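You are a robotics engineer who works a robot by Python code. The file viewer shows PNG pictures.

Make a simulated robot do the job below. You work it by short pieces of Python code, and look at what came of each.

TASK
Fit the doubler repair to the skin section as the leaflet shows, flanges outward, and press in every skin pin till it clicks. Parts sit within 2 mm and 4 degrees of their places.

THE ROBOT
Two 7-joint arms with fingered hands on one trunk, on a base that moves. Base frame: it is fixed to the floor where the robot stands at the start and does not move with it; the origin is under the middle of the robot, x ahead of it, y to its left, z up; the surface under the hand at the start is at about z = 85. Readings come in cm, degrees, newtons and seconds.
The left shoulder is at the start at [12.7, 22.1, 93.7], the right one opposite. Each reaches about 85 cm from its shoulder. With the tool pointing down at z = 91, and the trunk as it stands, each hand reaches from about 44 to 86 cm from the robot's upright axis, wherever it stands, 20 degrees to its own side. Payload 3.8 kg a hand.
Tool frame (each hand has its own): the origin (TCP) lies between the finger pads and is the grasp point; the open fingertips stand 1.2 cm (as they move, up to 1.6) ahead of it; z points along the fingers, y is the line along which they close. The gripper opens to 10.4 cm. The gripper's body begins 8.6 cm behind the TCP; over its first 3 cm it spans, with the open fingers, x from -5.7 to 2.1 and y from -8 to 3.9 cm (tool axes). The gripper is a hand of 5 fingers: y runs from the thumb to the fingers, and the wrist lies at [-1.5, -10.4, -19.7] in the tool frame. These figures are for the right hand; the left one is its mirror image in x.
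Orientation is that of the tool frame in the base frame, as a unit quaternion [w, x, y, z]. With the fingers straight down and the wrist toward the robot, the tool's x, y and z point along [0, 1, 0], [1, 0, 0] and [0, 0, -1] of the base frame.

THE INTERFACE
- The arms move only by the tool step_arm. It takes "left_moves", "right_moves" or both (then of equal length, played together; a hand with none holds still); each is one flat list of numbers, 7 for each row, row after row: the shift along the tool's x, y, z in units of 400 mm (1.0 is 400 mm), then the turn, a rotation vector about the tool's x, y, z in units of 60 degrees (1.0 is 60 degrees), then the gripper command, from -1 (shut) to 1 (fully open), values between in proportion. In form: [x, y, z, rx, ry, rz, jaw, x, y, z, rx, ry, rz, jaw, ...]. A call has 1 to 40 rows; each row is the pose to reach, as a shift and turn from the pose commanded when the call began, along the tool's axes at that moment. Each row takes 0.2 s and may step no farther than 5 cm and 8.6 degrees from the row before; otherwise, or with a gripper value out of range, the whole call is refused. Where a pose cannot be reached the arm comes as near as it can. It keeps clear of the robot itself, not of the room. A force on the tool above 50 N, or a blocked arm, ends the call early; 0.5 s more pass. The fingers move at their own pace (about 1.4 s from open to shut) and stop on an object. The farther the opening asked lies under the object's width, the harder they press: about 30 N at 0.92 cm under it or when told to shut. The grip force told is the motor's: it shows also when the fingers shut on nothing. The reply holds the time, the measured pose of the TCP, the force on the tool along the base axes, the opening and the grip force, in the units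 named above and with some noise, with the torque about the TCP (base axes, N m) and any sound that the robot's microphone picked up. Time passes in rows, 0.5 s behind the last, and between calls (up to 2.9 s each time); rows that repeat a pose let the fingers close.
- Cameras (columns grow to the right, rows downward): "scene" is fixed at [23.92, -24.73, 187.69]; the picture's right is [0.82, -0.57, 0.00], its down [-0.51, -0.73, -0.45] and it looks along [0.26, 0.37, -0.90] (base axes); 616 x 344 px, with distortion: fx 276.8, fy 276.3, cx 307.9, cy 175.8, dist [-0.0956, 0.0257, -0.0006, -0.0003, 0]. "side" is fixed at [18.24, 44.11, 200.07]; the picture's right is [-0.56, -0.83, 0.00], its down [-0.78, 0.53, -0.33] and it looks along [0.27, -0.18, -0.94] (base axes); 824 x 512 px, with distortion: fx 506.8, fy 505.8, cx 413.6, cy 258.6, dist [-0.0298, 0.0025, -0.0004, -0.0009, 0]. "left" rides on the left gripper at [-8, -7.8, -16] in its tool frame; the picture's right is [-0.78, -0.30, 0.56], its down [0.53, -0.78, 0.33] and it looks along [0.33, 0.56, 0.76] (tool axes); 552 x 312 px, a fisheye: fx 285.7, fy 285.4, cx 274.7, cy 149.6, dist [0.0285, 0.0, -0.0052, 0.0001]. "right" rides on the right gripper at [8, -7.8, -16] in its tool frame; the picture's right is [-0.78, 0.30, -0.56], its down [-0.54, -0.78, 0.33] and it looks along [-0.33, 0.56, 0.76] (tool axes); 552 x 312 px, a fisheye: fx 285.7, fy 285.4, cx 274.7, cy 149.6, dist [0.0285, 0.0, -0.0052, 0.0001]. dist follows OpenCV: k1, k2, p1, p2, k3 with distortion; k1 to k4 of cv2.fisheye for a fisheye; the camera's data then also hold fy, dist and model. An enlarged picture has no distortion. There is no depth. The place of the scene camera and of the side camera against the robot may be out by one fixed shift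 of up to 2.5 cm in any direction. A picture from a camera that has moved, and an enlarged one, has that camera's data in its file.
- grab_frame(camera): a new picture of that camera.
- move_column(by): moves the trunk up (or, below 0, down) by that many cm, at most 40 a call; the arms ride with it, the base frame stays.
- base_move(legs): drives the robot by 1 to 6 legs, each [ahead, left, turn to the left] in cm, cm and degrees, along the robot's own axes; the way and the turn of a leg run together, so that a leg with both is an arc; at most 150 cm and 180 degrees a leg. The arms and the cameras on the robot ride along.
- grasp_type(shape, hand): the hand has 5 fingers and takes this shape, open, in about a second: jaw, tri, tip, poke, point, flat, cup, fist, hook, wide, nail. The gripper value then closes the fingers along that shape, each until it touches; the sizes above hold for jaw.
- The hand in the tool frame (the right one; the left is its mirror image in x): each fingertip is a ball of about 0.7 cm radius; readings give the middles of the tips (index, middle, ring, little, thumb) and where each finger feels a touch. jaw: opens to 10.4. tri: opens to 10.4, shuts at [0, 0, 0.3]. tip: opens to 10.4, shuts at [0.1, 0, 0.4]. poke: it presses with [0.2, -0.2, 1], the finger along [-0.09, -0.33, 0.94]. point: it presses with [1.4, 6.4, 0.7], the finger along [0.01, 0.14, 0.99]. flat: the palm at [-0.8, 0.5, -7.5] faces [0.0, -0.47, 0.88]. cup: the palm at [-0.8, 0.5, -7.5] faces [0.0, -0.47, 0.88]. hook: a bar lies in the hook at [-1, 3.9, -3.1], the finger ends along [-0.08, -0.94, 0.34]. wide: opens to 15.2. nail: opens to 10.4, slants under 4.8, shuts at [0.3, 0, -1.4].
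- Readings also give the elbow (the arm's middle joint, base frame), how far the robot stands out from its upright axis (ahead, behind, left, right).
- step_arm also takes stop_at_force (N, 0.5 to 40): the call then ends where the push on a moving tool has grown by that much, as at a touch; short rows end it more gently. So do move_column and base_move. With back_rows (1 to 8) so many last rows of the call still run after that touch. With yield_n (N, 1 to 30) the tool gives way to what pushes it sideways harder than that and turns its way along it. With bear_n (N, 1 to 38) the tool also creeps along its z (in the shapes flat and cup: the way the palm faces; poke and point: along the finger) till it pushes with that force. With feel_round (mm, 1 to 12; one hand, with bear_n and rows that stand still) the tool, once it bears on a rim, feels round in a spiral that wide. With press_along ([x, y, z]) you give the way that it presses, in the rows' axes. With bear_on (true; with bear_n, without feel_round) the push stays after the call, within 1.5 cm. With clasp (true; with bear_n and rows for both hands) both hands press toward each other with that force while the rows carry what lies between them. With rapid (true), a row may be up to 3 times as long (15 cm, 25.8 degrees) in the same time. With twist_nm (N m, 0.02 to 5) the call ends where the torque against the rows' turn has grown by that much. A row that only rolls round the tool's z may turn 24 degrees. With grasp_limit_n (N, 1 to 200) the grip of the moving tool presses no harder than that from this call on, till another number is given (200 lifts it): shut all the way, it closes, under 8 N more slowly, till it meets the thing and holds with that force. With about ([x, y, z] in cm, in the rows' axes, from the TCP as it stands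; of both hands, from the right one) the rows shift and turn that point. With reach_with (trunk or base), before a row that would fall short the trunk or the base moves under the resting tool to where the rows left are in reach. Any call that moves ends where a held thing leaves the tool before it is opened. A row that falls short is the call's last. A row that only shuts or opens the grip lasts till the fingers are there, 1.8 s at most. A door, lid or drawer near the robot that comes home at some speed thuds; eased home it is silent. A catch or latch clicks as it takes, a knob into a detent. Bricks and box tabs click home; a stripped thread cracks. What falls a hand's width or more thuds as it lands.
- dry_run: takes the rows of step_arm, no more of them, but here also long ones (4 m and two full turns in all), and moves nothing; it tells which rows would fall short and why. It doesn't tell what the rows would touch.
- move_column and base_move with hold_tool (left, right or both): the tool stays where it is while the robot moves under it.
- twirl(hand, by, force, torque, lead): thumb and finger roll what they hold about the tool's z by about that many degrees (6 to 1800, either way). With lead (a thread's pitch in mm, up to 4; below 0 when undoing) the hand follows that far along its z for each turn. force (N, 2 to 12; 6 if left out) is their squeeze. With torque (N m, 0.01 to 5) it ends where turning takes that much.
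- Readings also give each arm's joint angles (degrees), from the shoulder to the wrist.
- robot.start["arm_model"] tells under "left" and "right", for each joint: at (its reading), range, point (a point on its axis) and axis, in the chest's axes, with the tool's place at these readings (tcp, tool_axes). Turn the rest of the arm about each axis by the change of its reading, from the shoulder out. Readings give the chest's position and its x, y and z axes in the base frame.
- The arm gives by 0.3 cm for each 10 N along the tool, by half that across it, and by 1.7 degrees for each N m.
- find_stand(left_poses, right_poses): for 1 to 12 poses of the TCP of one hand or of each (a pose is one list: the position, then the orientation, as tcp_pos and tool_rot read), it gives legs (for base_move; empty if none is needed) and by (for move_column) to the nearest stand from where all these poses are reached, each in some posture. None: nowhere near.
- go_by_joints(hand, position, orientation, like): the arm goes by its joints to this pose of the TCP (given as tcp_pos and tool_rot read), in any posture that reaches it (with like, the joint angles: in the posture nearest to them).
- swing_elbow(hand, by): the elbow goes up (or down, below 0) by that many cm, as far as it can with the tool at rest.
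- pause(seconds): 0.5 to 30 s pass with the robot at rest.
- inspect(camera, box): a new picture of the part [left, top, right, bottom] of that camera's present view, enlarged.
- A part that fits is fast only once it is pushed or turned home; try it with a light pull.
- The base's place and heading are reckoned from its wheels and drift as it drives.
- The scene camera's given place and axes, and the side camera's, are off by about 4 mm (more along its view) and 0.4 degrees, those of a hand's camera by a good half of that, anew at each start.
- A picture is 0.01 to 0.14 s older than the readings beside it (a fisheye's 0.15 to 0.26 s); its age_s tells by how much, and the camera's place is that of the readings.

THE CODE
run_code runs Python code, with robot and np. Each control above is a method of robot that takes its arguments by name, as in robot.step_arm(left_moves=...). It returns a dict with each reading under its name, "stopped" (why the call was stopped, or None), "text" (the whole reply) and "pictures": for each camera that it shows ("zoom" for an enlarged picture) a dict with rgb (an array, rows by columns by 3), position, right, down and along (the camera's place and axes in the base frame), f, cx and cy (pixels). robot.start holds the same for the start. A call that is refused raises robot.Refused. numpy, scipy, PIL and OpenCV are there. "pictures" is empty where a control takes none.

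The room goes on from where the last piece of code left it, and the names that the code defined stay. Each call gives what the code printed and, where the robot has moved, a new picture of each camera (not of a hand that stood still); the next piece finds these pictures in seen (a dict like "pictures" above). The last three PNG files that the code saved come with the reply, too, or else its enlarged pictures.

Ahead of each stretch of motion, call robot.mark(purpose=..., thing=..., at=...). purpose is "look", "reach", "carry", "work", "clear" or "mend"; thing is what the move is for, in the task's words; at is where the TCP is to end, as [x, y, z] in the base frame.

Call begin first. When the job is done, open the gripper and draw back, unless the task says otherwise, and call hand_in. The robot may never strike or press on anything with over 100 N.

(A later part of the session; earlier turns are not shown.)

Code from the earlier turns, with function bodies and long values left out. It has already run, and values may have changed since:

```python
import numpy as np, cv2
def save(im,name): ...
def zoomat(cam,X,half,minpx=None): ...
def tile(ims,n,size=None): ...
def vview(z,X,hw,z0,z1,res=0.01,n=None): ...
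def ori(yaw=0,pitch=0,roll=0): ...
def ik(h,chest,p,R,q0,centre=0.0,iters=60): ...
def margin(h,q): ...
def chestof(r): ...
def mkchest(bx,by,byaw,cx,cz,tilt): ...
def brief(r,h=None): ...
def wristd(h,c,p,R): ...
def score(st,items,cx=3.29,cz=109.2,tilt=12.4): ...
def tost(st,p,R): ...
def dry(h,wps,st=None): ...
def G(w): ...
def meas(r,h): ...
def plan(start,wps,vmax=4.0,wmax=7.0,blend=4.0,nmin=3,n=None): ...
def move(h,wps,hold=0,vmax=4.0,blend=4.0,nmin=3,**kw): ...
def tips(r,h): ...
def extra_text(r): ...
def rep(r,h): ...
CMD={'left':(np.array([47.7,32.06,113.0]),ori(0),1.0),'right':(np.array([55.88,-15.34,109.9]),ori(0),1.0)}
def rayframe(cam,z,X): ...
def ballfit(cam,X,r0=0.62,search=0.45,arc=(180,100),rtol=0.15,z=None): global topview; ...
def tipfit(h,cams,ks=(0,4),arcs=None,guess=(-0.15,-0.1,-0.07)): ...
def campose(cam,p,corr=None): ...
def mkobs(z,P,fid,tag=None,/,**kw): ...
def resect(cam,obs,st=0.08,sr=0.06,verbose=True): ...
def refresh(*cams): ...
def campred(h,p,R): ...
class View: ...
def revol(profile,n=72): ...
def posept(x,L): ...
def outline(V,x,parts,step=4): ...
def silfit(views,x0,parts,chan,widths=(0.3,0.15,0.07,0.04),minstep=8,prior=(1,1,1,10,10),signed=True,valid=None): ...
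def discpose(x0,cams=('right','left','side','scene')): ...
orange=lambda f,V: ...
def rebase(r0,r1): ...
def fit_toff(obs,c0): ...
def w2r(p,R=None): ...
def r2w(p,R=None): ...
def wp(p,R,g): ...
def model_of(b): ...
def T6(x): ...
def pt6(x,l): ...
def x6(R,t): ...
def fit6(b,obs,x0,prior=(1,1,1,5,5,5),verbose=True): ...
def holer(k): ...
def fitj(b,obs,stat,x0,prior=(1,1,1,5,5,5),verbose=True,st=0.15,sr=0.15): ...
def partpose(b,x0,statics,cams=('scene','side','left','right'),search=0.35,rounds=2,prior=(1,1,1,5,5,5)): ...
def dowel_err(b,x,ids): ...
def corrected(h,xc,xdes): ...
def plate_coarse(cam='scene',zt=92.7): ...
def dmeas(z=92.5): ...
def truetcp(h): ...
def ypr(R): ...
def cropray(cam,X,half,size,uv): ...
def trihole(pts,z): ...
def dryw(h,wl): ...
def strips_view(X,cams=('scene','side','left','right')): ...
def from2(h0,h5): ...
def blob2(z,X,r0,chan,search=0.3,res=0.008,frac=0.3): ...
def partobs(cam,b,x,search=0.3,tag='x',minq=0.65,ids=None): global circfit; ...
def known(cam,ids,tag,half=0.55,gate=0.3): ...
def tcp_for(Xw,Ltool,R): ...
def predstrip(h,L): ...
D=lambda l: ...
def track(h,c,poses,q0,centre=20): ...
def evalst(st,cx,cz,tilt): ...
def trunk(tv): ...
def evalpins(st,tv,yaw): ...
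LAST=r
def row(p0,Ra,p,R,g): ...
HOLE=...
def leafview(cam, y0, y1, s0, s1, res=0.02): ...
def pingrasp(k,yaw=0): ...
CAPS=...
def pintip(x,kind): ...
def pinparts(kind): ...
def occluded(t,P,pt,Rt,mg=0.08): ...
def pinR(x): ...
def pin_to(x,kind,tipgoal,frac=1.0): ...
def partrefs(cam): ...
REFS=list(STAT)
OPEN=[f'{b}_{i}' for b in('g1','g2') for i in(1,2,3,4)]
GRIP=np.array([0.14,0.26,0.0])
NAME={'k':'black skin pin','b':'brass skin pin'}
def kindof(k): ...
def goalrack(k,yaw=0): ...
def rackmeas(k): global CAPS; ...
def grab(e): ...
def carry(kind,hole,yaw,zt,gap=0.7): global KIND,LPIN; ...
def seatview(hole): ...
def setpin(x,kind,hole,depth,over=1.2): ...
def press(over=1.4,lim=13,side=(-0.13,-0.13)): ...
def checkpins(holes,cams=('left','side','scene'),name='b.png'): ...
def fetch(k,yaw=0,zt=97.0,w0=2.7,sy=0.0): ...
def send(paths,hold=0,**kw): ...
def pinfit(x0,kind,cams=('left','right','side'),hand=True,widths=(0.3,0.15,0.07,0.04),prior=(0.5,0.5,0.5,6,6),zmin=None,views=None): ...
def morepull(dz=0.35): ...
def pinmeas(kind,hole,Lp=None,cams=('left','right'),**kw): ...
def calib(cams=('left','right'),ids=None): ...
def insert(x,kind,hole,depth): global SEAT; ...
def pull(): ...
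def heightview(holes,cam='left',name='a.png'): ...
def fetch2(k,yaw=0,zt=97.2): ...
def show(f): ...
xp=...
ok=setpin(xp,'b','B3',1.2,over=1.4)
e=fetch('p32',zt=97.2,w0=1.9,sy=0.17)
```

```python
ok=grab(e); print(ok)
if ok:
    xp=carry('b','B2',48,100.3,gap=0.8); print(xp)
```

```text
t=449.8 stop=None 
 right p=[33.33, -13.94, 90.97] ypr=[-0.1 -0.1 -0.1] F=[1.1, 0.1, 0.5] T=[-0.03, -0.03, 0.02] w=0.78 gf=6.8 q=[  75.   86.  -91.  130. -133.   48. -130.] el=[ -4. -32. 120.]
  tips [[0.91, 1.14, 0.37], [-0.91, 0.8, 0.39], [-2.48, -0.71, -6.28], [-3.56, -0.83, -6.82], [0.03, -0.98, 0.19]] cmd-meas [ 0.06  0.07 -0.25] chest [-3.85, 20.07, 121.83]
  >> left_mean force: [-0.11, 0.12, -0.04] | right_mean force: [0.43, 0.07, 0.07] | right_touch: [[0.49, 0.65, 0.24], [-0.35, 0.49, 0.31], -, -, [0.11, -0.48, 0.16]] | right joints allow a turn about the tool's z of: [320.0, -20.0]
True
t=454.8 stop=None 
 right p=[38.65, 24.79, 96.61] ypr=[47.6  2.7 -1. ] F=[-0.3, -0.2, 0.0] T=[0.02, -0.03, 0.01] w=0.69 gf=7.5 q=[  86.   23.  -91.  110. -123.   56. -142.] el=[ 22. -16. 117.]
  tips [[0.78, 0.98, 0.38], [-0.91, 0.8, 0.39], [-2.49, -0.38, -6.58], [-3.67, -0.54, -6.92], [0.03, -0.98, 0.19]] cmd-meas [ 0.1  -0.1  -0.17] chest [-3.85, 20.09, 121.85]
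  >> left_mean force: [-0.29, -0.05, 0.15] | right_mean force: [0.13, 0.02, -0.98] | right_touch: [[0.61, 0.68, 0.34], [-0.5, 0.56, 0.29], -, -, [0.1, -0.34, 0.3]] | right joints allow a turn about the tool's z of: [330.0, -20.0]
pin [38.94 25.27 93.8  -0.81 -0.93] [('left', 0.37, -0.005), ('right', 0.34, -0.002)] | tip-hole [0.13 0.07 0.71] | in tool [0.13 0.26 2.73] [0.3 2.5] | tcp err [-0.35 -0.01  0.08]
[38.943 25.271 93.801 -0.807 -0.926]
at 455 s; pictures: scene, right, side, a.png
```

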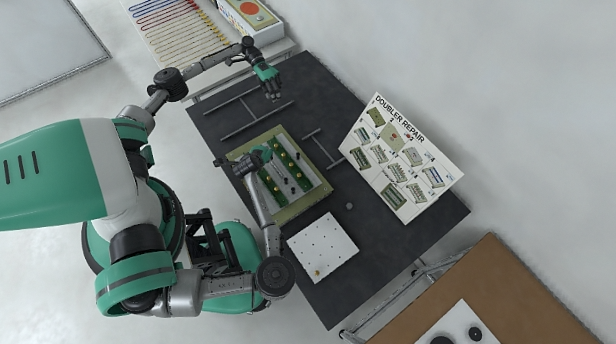

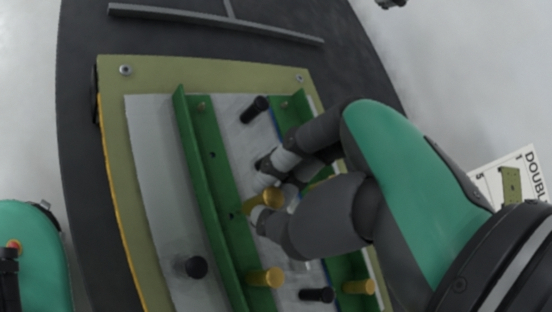

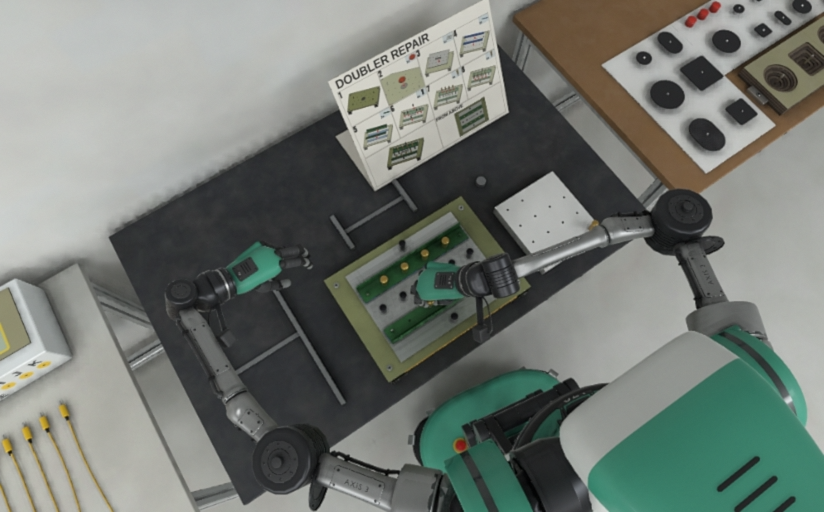

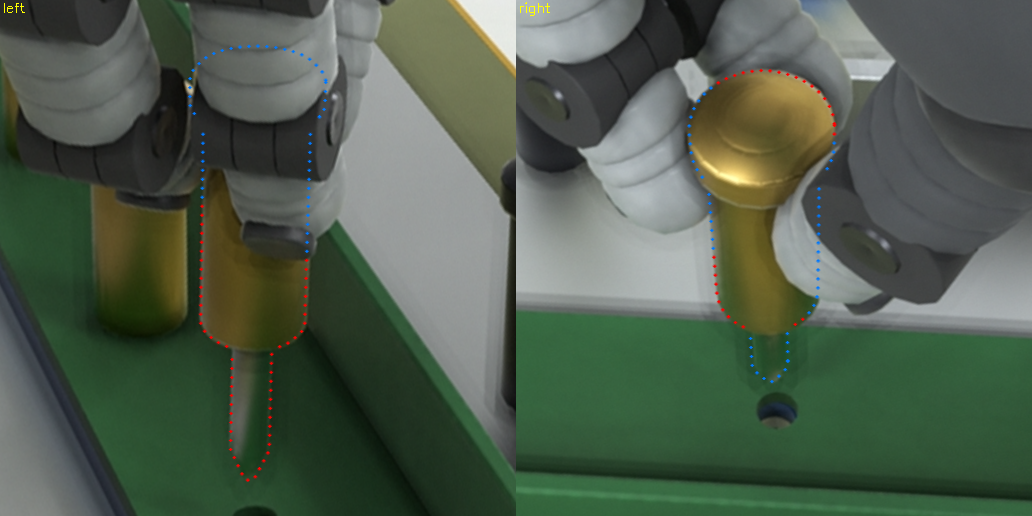

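```python
ok=setpin(xp,'b','B2',1.2,over=1.4); print(ok)
```

```text
t=457.0 stop=None 
 right p=[38.46, 24.74, 94.65] ypr=[47.6  2.7 -0.9] F=[-0.1, 0.1, 2.8] T=[0.01, -0.02, 0.01] w=0.64 gf=8.0 q=[  84.   23.  -93.  110. -126.   54. -142.] el=[ 22. -16. 116.]
  tips [[0.87, 0.95, 0.48], [-0.88, 0.93, 0.36], [-2.49, -0.38, -6.58], [-3.67, -0.54, -6.92], [-0.11, -0.9, 0.17]] cmd-meas [ 0.16 -0.12 -0.12] chest [-3.86, 20.08, 121.85]
  >> right_touch: [[0.61, 0.68, 0.34], [-0.55, 0.64, 0.42], -, -, [-0.01, -0.35, 0.25]] | right joints allow a turn about the tool's z of: [330.0, -20.0]
t=459.0 stop=None 
 right p=[38.62, 24.45, 93.1] ypr=[47.6  3.4 -1. ] F=[-0.3, -0.6, 14.2] T=[0.02, 0.0, -0.01] w=0.48 gf=13.4 q=[  82.   23.  -94.  110. -128.   52. -142.] el=[ 22. -16. 116.]
  tips [[1.0, 0.95, 0.42], [-0.97, 0.49, 0.2], [-2.49, -0.38, -6.58], [-3.67, -0.54, -6.92], [-0.07, -0.72, 0.18]] cmd-meas [ 0.01 -0.02 -0.92] chest [-3.9, 19.98, 121.79]
  >> right_touch: [[0.69, 0.71, 0.38], [-0.51, 0.44, 0.14], -, -, [0.04, -0.26, 0.28]] | right joints allow a turn about the tool's z of: [330.0, -20.0] | heard: snap
snap True
t=460.3 stop=None 
 right p=[38.57, 24.53, 93.4] ypr=[47.6  2.6 -1. ] F=[1.2, 0.1, -3.3] T=[-0.03, -0.01, 0.02] w=0.42 gf=8.0 q=[  83.   23.  -94.  110. -127.   53. -142.] el=[ 22. -16. 116.]
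  tips [[1.05, 1.14, 0.34], [-0.8, 0.66, 0.26], [-2.49, -0.38, -6.58], [-3.67, -0.54, -6.92], [-0.03, -0.79, 0.24]] cmd-meas [ 0.06 -0.1  -0.02] chest [-3.85, 20.15, 121.76]
  >> left_mean force: [-0.01, -0.26, -0.23] | right_mean force: [0.87, 1.24, -2.31] | right_touch: [[0.65, 0.83, 0.32], [-0.42, 0.55, 0.22], -, -, [0.22, -0.19, 0.17]] | right joints allow a turn about the tool's z of: [330.0, -20.0]
t=461.1 stop=None 
 right p=[38.56, 24.29, 93.48] ypr=[47.6  2.6 -1. ] F=[-0.9, -0.3, -7.5] T=[-0.04, 0.02, 0.0] w=0.42 gf=8.1 q=[  83.   23.  -94.  110. -127.   53. -142.] el=[ 21. -16. 116.]
  tips [[0.93, 1.17, 0.34], [-0.84, 0.69, 0.45], [-2.49, -0.38, -6.58], [-3.67, -0.54, -6.92], [0.19, -0.85, 0.33]] cmd-meas [0.07 0.14 0.2 ] chest [-3.82, 20.14, 121.77]
  >> left_mean force: [-0.26, 0.1, 0.24] | right_mean force: [0.24, 0.87, -7.75] | right_touch: [[0.56, 0.96, 0.4], [-0.4, 0.62, 0.27], -, -, [0.28, -0.25, 0.31]] | right joints allow a turn about the tool's z of: [330.0, -20.0]
pull -7.75
True
at 461 s; pictures: scene, right, side, a.png
```

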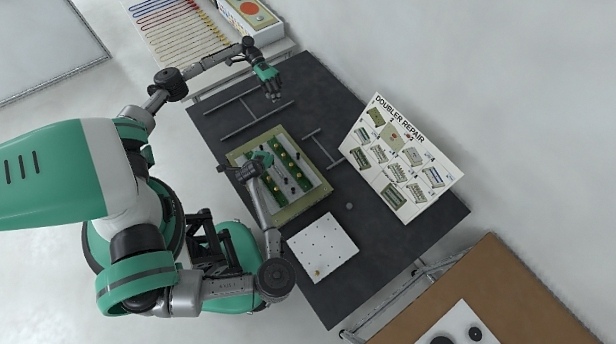

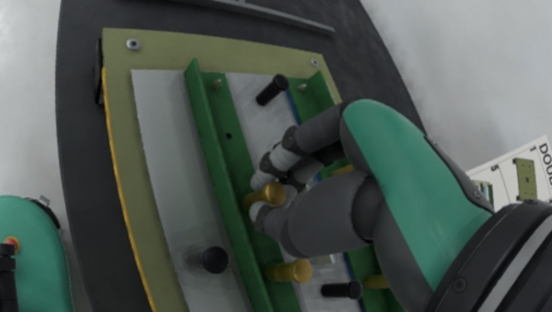

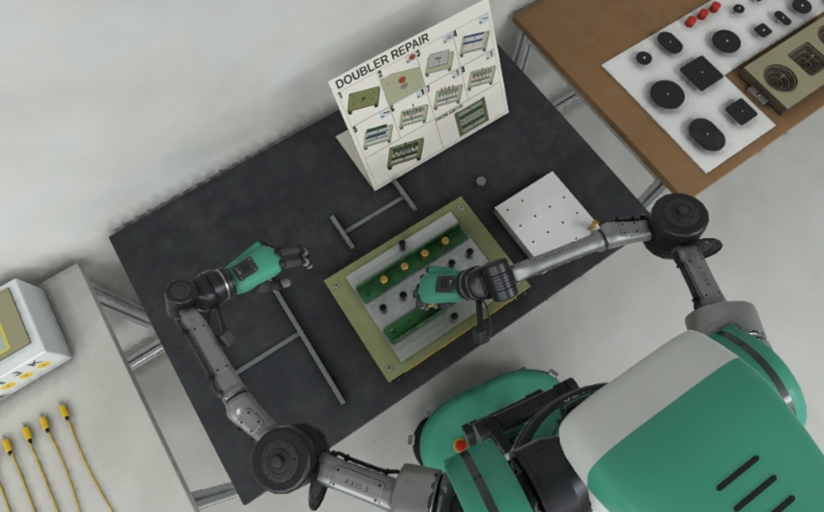

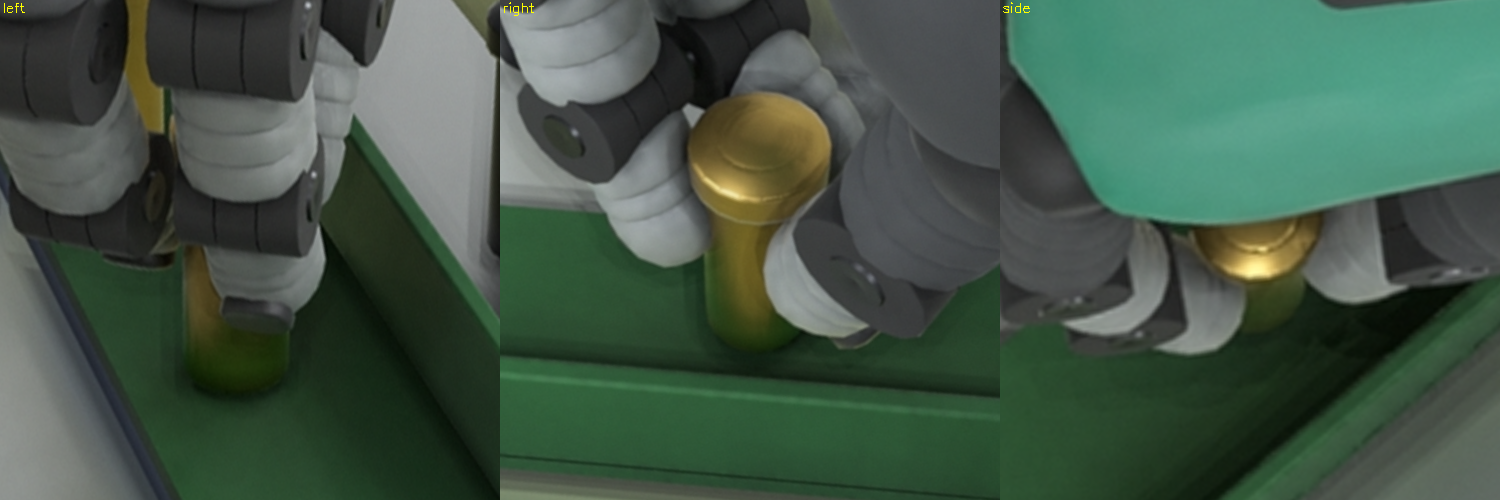

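```python
refresh(); calib(('left',),REFS)
ims=[]
for h in ['B4','B3','B2']:
    X_=HOLE[h]; z=zoomat('left',X_+[0,0,0.3],1.6,minpx=40); im,GZ,GU=vview(z,X_,1.0,X_[2]-1.0,X_[2]+1.0,res=0.004)
    im=np.clip(255*(im/255.)**(1/1.8),0,255).astype(np.uint8)
    C=np.array(z['position']); d=C-X_; te=d[2]/np.hypot(d[0],d[1]); print(h,round(te,3),'expected edge',round(-0.6*te,2))
    for zz in np.arange(-0.9,1.0,0.1):
        i=int((1.0-zz)/0.004); im[i,::12]=(255,0,0); cv2.putText(im,'%.1f'%zz,(2,i-2),0,0.35,(255,0,0),1)
    cv2.putText(im,h,(300,20),0,0.6,(255,255,0),1); ims.append(im)
save(tile(ims,3),'c.png')
```

```text
resect left 3 dt(world) [-0.121 -0.065 -0.025] dr [-0.012 -0.007 -0.115] res med 0.002 max 0.003
B4 0.501 expected edge -0.3
B3 0.566 expected edge -0.34
B2 0.648 expected edge -0.39
at 461 s; pictures: c.png
```

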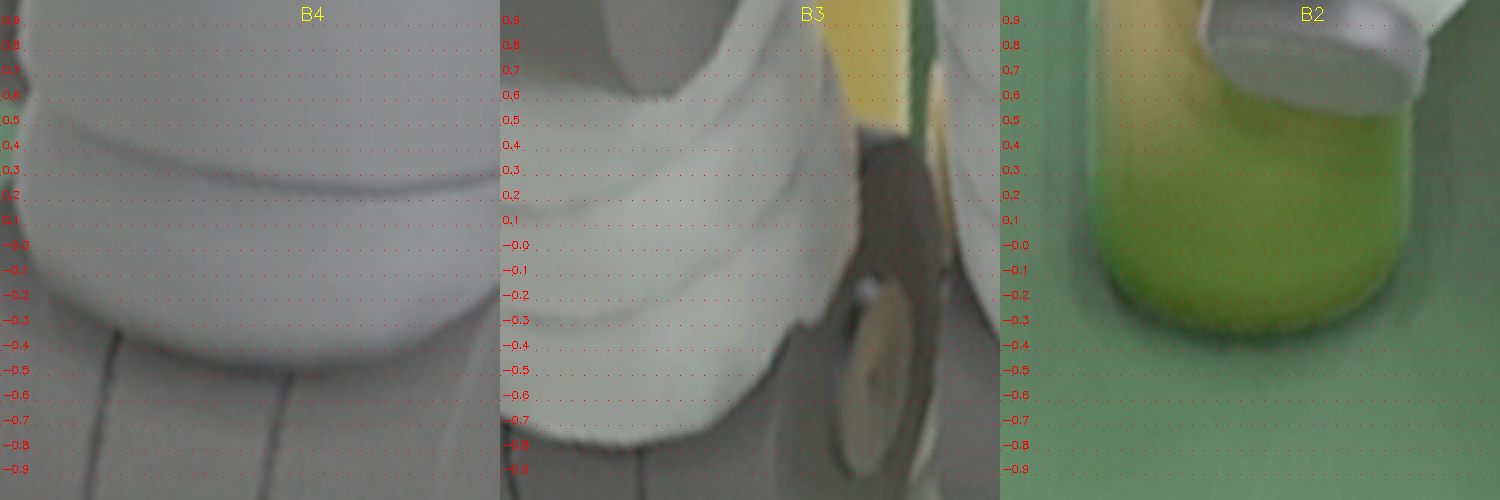

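```python
OPEN.remove('g1_3')
e=fetch('p33',zt=97.2,w0=1.9,sy=0.15); print(e)
checkpins(['B3','B2'])
```

```text
opened 1.9 [0.2, 0.7, 0.8] None
t=466.9 stop=None 
 right p=[33.53, -18.61, 90.94] ypr=[ 0.  -0.2  0.2] F=[0.2, -0.1, 0.5] T=[0.01, 0.03, 0.03] w=2.73 gf=0.1 q=[  75.   90.  -90.  125. -125.   42. -140.] el=[ -6. -32. 120.]
  tips [[0.91, 2.09, 0.45], [-0.91, 2.19, 0.38], [-2.51, -0.74, -5.51], [-3.72, -0.94, -6.17], [-0.06, -2.09, 0.34]] cmd-meas [-0.05  0.2  -0.22] chest [-3.83, 20.1, 121.75]
  >> left_mean force: [0.24, 0.24, -0.3] | right_mean force: [-0.08, -0.18, 0.12] | right joints allow a turn about the tool's z of: [330.0, -10.0]
rack pin in tool [0.27 0.12 0.37] [('right', 0.41, -0.004)] -> shift [-0.14  0.13  0.  ]
[-0.138  0.128  0.   ]
resect left 4 dt(world) [ 0.008 -0.146  0.074] dr [-0.03   0.032  0.025] res med 0.002 max 0.002
B3 [-0.01  0.02  0.06 -0.04  0.53] [('left', 0.56), ('side', 0.71), ('scene', 0.41)]
B2 [-0.01  0.03  0.09 -0.17  0.48] [('left', 0.61), ('side', 0.88), ('scene', 0.44)]
at 467 s; pictures: scene, right, side, a.png, b.png
```

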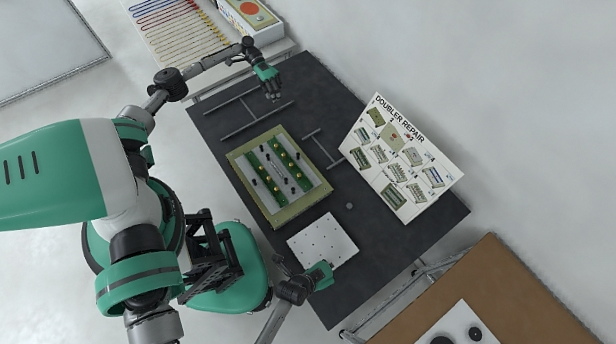

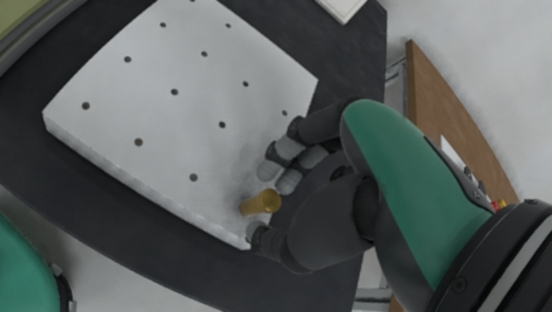

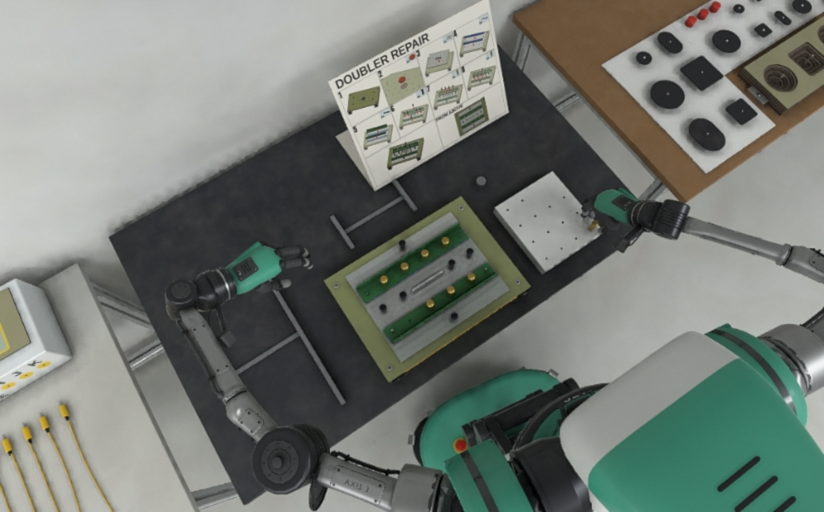

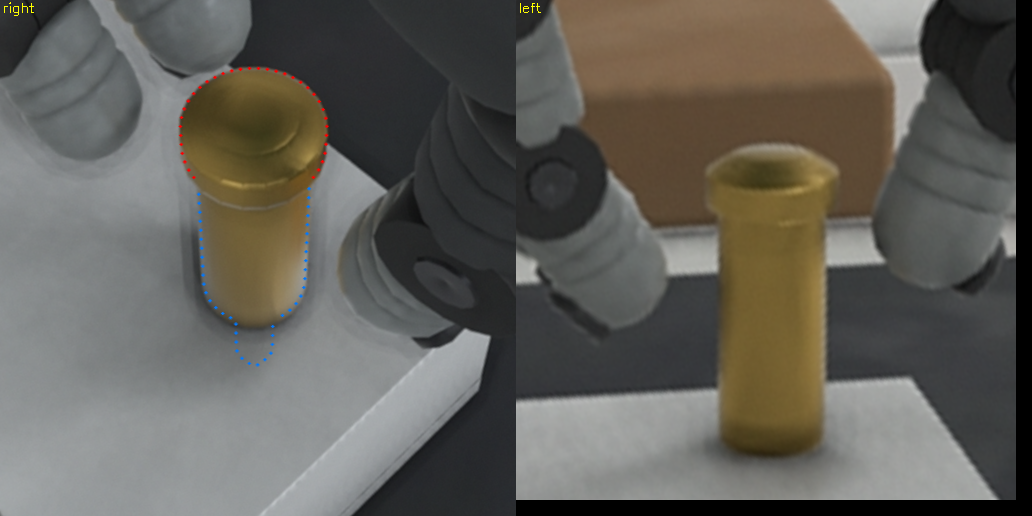

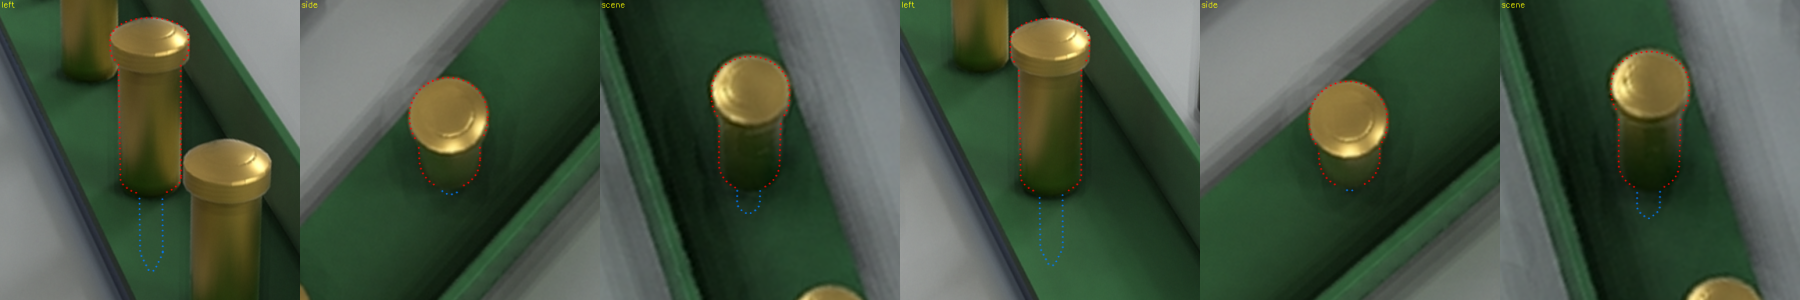

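```python
ok=grab(e+[0,0,-0.05]); print(ok)
if ok:
    xp=carry('b','B1',48,100.3,gap=0.8); print(xp)
```

```text
t=469.3 stop=None 
 right p=[33.24, -18.45, 90.82] ypr=[-0.5 -0.3  0.3] F=[-0.1, 0.8, -0.1] T=[0.02, 0.06, 0.0] w=0.57 gf=6.2 q=[  75.   90.  -91.  126. -126.   43. -139.] el=[ -6. -32. 120.]
  tips [[0.92, 1.12, 0.34], [-0.9, 0.91, 0.41], [-2.5, -0.75, -6.21], [-3.56, -0.78, -6.87], [0.18, -0.98, 0.36]] cmd-meas [ 0.1   0.17 -0.15] chest [-3.82, 20.1, 121.75]
  >> left_mean force: [-0.02, 0.29, -0.14] | right_mean force: [-0.06, 0.2, -0.03] | right_touch: [[0.49, 0.72, 0.24], [-0.46, 0.49, 0.38], -, -, [0.16, -0.44, 0.23]] | right joints allow a turn about the tool's z of: [330.0, -10.0]
True
t=475.0 stop=None 
 right p=[38.66, 30.12, 96.54] ypr=[47.7  2.8 -1. ] F=[0.4, -0.3, -0.7] T=[-0.05, 0.02, -0.02] w=0.64 gf=7.4 q=[  87.   13.  -92.  104. -124.   57. -138.] el=[ 24. -11. 117.]
  tips [[0.92, 1.12, 0.34], [-0.89, 0.79, 0.25], [-2.55, -0.54, -6.49], [-3.67, -0.67, -7.1], [0.02, -0.9, 0.2]] cmd-meas [ 0.11 -0.03 -0.1 ] chest [-3.68, 20.14, 121.48]
  >> left_mean force: [-0.06, 0.09, -0.02] | right_mean force: [-0.07, 0.12, -0.14] | right_touch: [[0.6, 0.72, 0.33], [-0.52, 0.68, 0.3], -, -, [0.1, -0.34, 0.14]] | right joints allow a turn about the tool's z of: [110.0, -20.0]
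pin [38.96 30.83 93.71 -0.62  1.05] [('left', 0.27, -0.008), ('right', 0.35, -0.005)] | tip-hole [0.07 0.24 0.62] | in tool [0.21 0.27 2.66] [-1.3  3.8] | tcp err [-0.28  0.08 -0.07]
[38.956 30.829 93.714 -0.622  1.048]
at 475 s; pictures: scene, right, side, a.png
```

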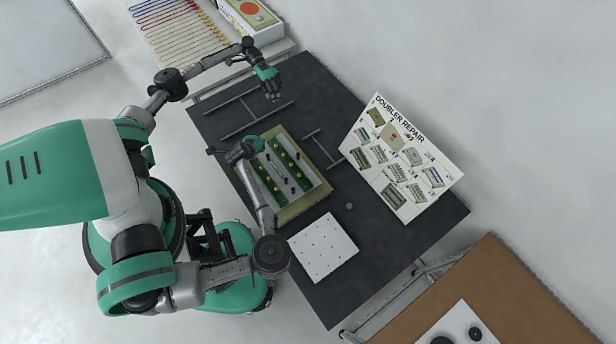

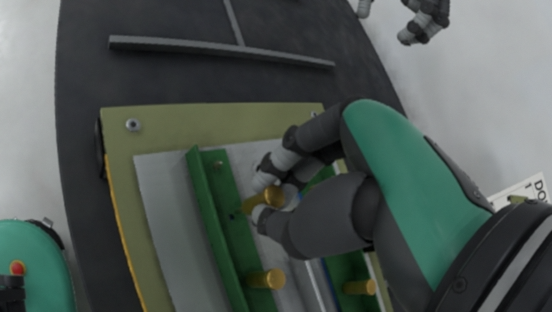

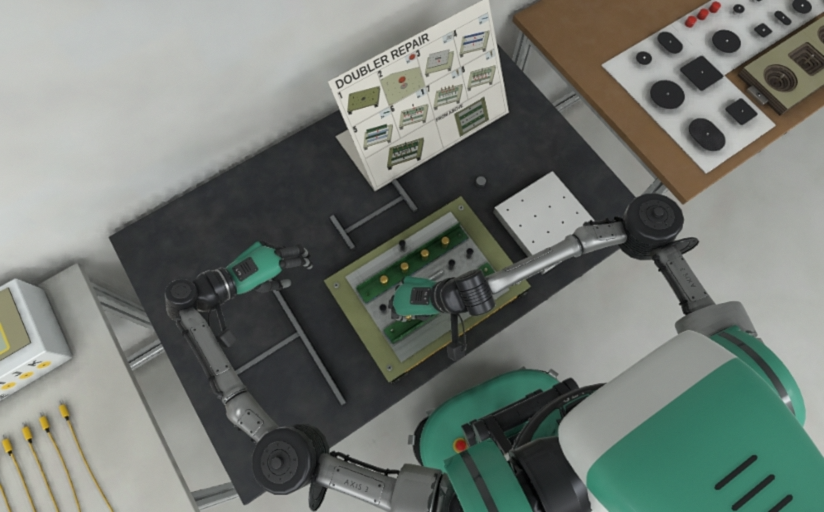

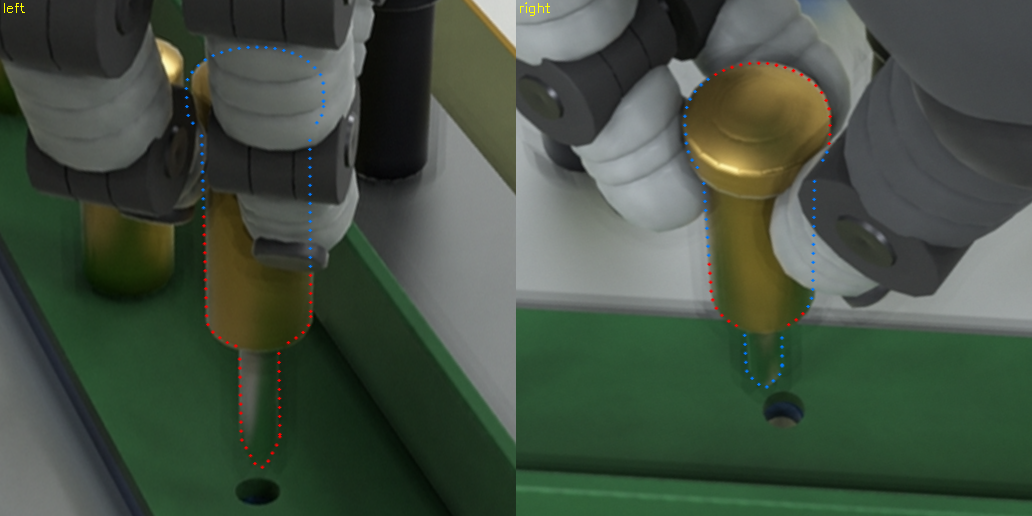

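```python
def pull():
    p,R,g=CMD['right']; zm=LAST['right_tcp_pos'][2]
    r=send({'right':[(np.r_[p[:2],z_],R,g) for z_ in((p[2]+zm)/2,zm+0.05,zm+0.35)]},hold=2,grasp_limit_n=7.9); rep(r,'right')
    f=r['right_mean force'][2]
    return f if f<-2.0 else morepull(0.2)
ok=setpin(xp,'b','B1',1.2,over=1.45); print(ok)
calib(('left',),REFS)
X_=HOLE['B1']; z=zoomat('left',X_+[0,0,0.3],1.6,minpx=40); im,GZ,GU=vview(z,X_,1.0,X_[2]-1.0,X_[2]+1.0,res=0.004)
im=np.clip(255*(im/255.)**(1/1.8),0,255).astype(np.uint8)
C=np.array(z['position']); d=C-X_; te=d[2]/np.hypot(d[0],d[1]); print(round(te,3),'expected edge',round(-0.6*te+0.035,2))
for zz in np.arange(-0.9,1.0,0.1):
    i=int((1.0-zz)/0.004); im[i,::12]=(255,0,0); cv2.putText(im,'%.1f'%zz,(2,i-2),0,0.35,(255,0,0),1)
save(im,'c.png')
```

```text
t=477.3 stop=None 
 right p=[38.73, 29.89, 94.96] ypr=[47.7  3.  -1.1] F=[-0.5, 1.2, 1.4] T=[-0.02, 0.0, 0.02] w=0.55 gf=7.7 q=[  86.   13.  -94.  104. -126.   55. -138.] el=[ 24. -11. 117.]
  tips [[0.93, 1.01, 0.35], [-0.89, 0.79, 0.25], [-2.55, -0.54, -6.49], [-3.67, -0.67, -7.1], [0.04, -0.93, 0.36]] cmd-meas [-0.03 -0.04 -0.34] chest [-3.7, 20.14, 121.48]
  >> right_touch: [[0.62, 0.72, 0.29], [-0.53, 0.56, 0.32], -, -, [0.08, -0.4, 0.18]] | right joints allow a turn about the tool's z of: [110.0, -20.0]
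t=479.3 stop=None 
 right p=[38.62, 29.79, 93.33] ypr=[47.7  3.2 -1. ] F=[1.1, 2.0, 15.9] T=[0.05, 0.02, 0.0] w=0.62 gf=13.2 q=[  84.   13.  -95.  103. -128.   53. -137.] el=[ 24. -11. 115.]
  tips [[0.96, 1.16, 0.32], [-0.94, 0.46, 0.22], [-2.51, -0.36, -6.47], [-3.7, -0.64, -6.98], [-0.04, -0.63, 0.25]] cmd-meas [ 0.08 -0.12 -1.11] chest [-3.9, 20.0, 121.58]
  >> right_touch: [[0.64, 0.8, 0.33], [-0.47, 0.35, 0.15], -, -, [0.12, -0.16, 0.21]] | right joints allow a turn about the tool's z of: [110.0, -20.0] | heard: snap
snap True
t=480.4 stop=None 
 right p=[38.67, 29.59, 93.5] ypr=[47.7  2.5 -1. ] F=[-1.0, 1.4, -5.4] T=[-0.01, -0.03, 0.02] w=0.33 gf=7.5 q=[  85.   13.  -95.  104. -127.   54. -138.] el=[ 24. -11. 116.]
  tips [[1.02, 1.31, 0.38], [-0.97, 0.59, 0.34], [-2.51, -0.36, -6.47], [-3.7, -0.64, -6.98], [0.04, -0.78, 0.3]] cmd-meas [0.03 0.08 0.18] chest [-3.62, 20.18, 121.57]
  >> left_mean force: [0.12, -0.06, -0.04] | right_mean force: [-0.46, 1.77, -5.19] | right_touch: [[0.68, 0.92, 0.46], [-0.36, 0.58, 0.31], -, -, [0.13, -0.24, 0.33]] | right joints allow a turn about the tool's z of: [110.0, -20.0]
pull -5.19
True
resect left 2 dt(world) [-0.027 -0.122  0.083] dr [-0.026  0.001  0.034] res med 0.001 max 0.001
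0.752 expected edge -0.42
at 480 s; pictures: scene, right, side, a.png, c.png
```

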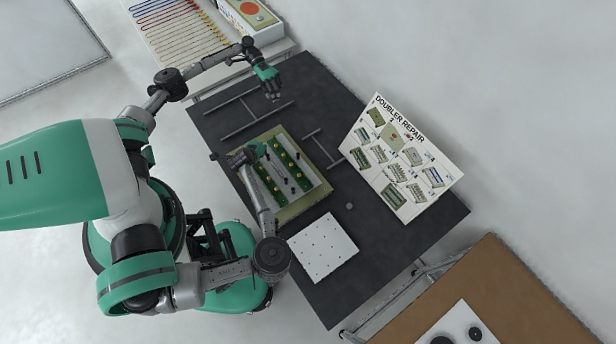

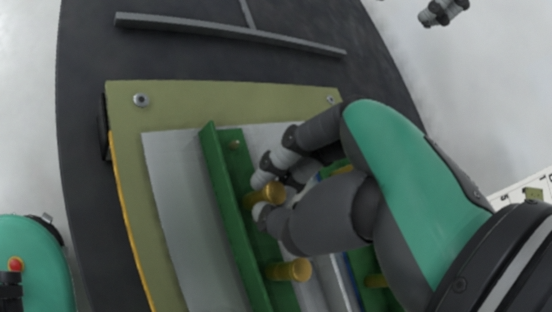

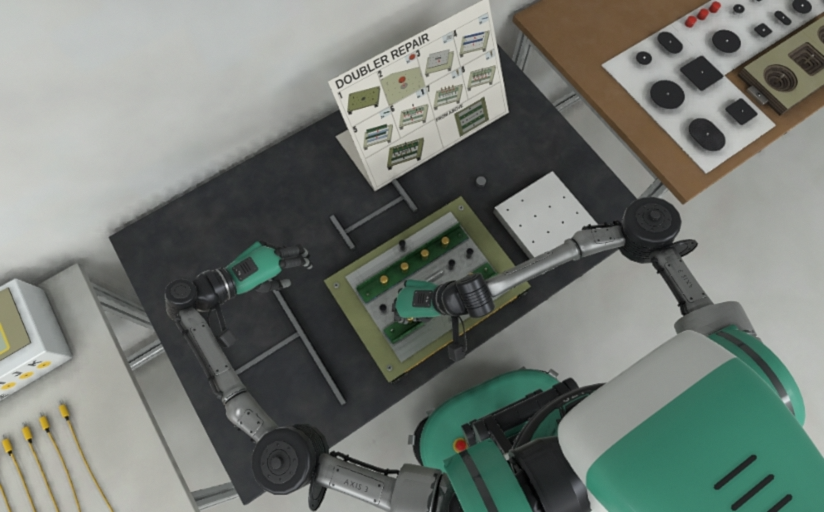

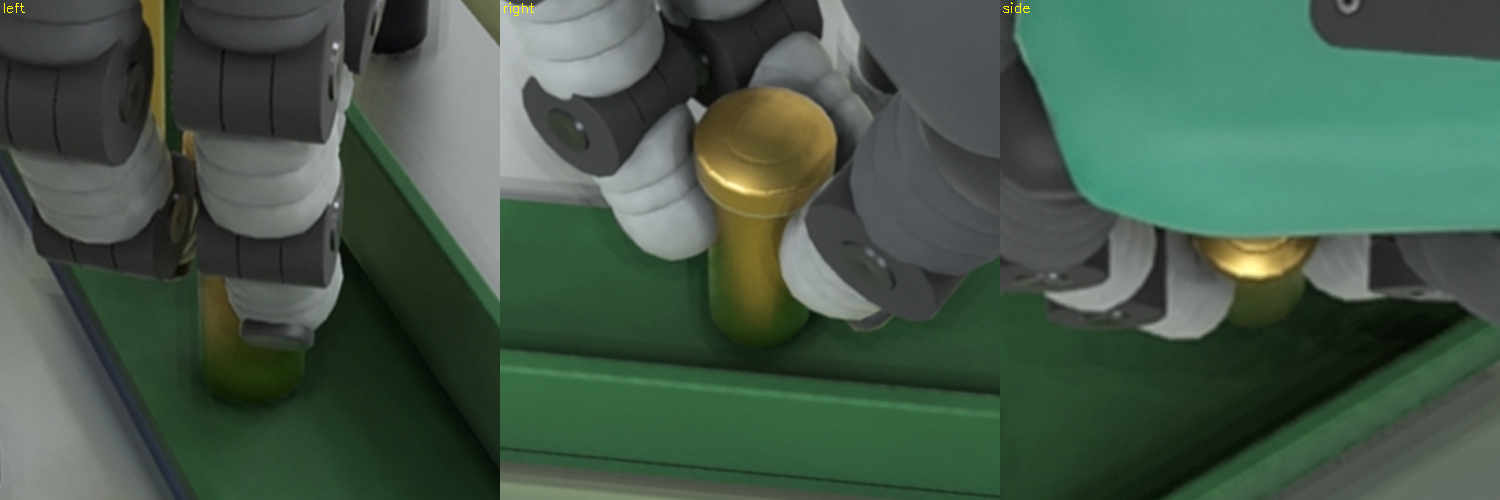

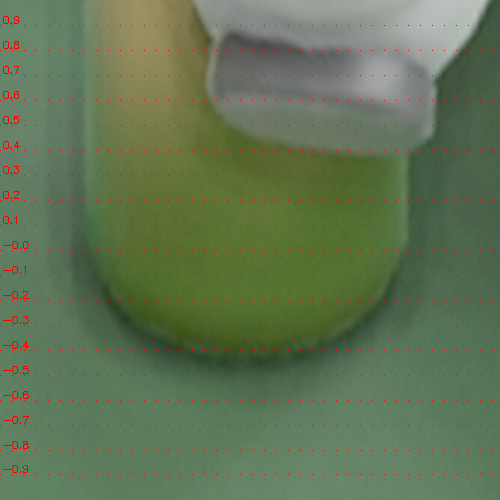

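```python
OPEN.remove('g1_4')
p,R,_=CMD['right']; g0=G(1.9); p=p+R@[0,0.15,0]
end=np.array([42.0,-6.0,108.0])
robot.mark(purpose='clear',thing=NAME['b'],at=[float(v) for v in w2r(end)])
r=send({'right':[(p-[0,0,0.1],R,g0)]})
if r['right_gripper_width']<1.5: r=send({'right':[CMD['right']]})
print('opened',r['right_gripper_width'],r['right_contact_force'],r.get('right_touch'))
pw=r2w(p)
wl=[(np.r_[p[:2],97.2],R,g0),wp(np.r_[pw[:2]+[0.3,-2.5],101.0],R,G(3.0)),wp(end,ori(20),1.0)]
r=send({'right':plan(CMD['right'],wl,vmax=3.2,blend=1.5)},hold=1,grasp_limit_n=200); rep(r,'right')
checkpins(['B4','B3','B2','B1'],name='a.png')
checkpins(['A4','A3','A2','A1'],name='b.png')
checkpins(['M1','M2','M3','M4','F0','N0'],name='c.png')
```

```text
opened 1.82 [-0.6, -0.4, 0.6] None
t=485.9 stop=None 
 right p=[41.56, -6.33, 107.91] ypr=[19.6 -0.2  0.1] F=[0.1, 0.6, -0.3] T=[-0.01, 0.0, 0.01] w=9.64 gf=0.1 q=[  96.   66.  -81.  117.  -98.   65. -157.] el=[  6. -30. 122.]
  tips [[0.91, 5.78, 0.33], [-0.92, 5.99, 0.47], [-2.57, -0.68, -5.65], [-3.66, -0.78, -6.22], [0.01, -5.92, 0.05]] cmd-meas [-0.1   0.06  0.09] chest [-3.71, 20.14, 121.63]
  >> right joints allow a turn about the tool's z of: [340.0, -10.0]
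resect left 3 dt(world) [-0.01  -0.137  0.098] dr [-0.023  0.02   0.03 ] res med 0.001 max 0.001
B4 [-0.03  0.01  0.07  0.15  0.15] [('left', 0.51), ('side', 0.75), ('scene', 0.46)]
B3 [-0.02  0.02  0.06 -0.03  0.58] [('left', 0.57), ('side', 0.76), ('scene', 0.39)]
B2 [-0.02  0.02  0.09 -0.26  0.51] [('left', 0.6), ('side', 0.86), ('scene', 0.44)]
B1 [-0.02  0.01  0.06  0.34  1.02] [('left', 0.61), ('side', 0.93), ('scene', 0.41)]
resect left 3 dt(world) [-0.007 -0.139  0.099] dr [-0.025  0.025  0.031] res med 0.001 max 0.001
A4 [-0.02  0.02  0.1   1.67  0.59] [('left', 0.49), ('side', 0.69), ('scene', 0.54)]
A3 [-0.01  0.02  0.1   0.61  1.36] [('left', 0.52), ('side', 0.73), ('scene', 0.52)]
A2 [-0.01  0.02  0.09  0.77  1.09] [('left', 0.59), ('side', 0.83), ('scene', 0.51)]
A1 [-0.03  0.    0.11  1.18  0.47] [('left', 0.6), ('side', 0.83), ('scene', 0.52)]
resect left 3 dt(world) [-0.006 -0.141  0.102] dr [-0.021  0.026  0.029] res med 0.001 max 0.001
M1 [ 0.    0.02  0.07 -0.74 -0.75] [('left', 0.68), ('side', 0.84), ('scene', 0.88)]
M2 [ 0.    0.    0.07  0.97 -0.97] [('left', 0.78), ('side', 0.81), ('scene', 0.86)]
M3 [ 0.01 -0.    0.07  0.65  1.29] [('left', 0.55), ('side', 0.88), ('scene', 0.8)]
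M4 [ 0.02  0.02  0.09 -0.9   0.79] [('left', 0.59), ('side', 0.87), ('scene', 0.8)]
F0 [ 0.02  0.01  0.05 -0.02  0.65] [('left', 0.8), ('side', 0.89), ('scene', 0.88)]
N0 [ 0.    0.    0.03  1.07 -1.27] [('left', 0.79), ('side', 0.79), ('scene', 0.64)]
at 539 s; pictures: scene, right, side, a.png, b.png, c.png
```

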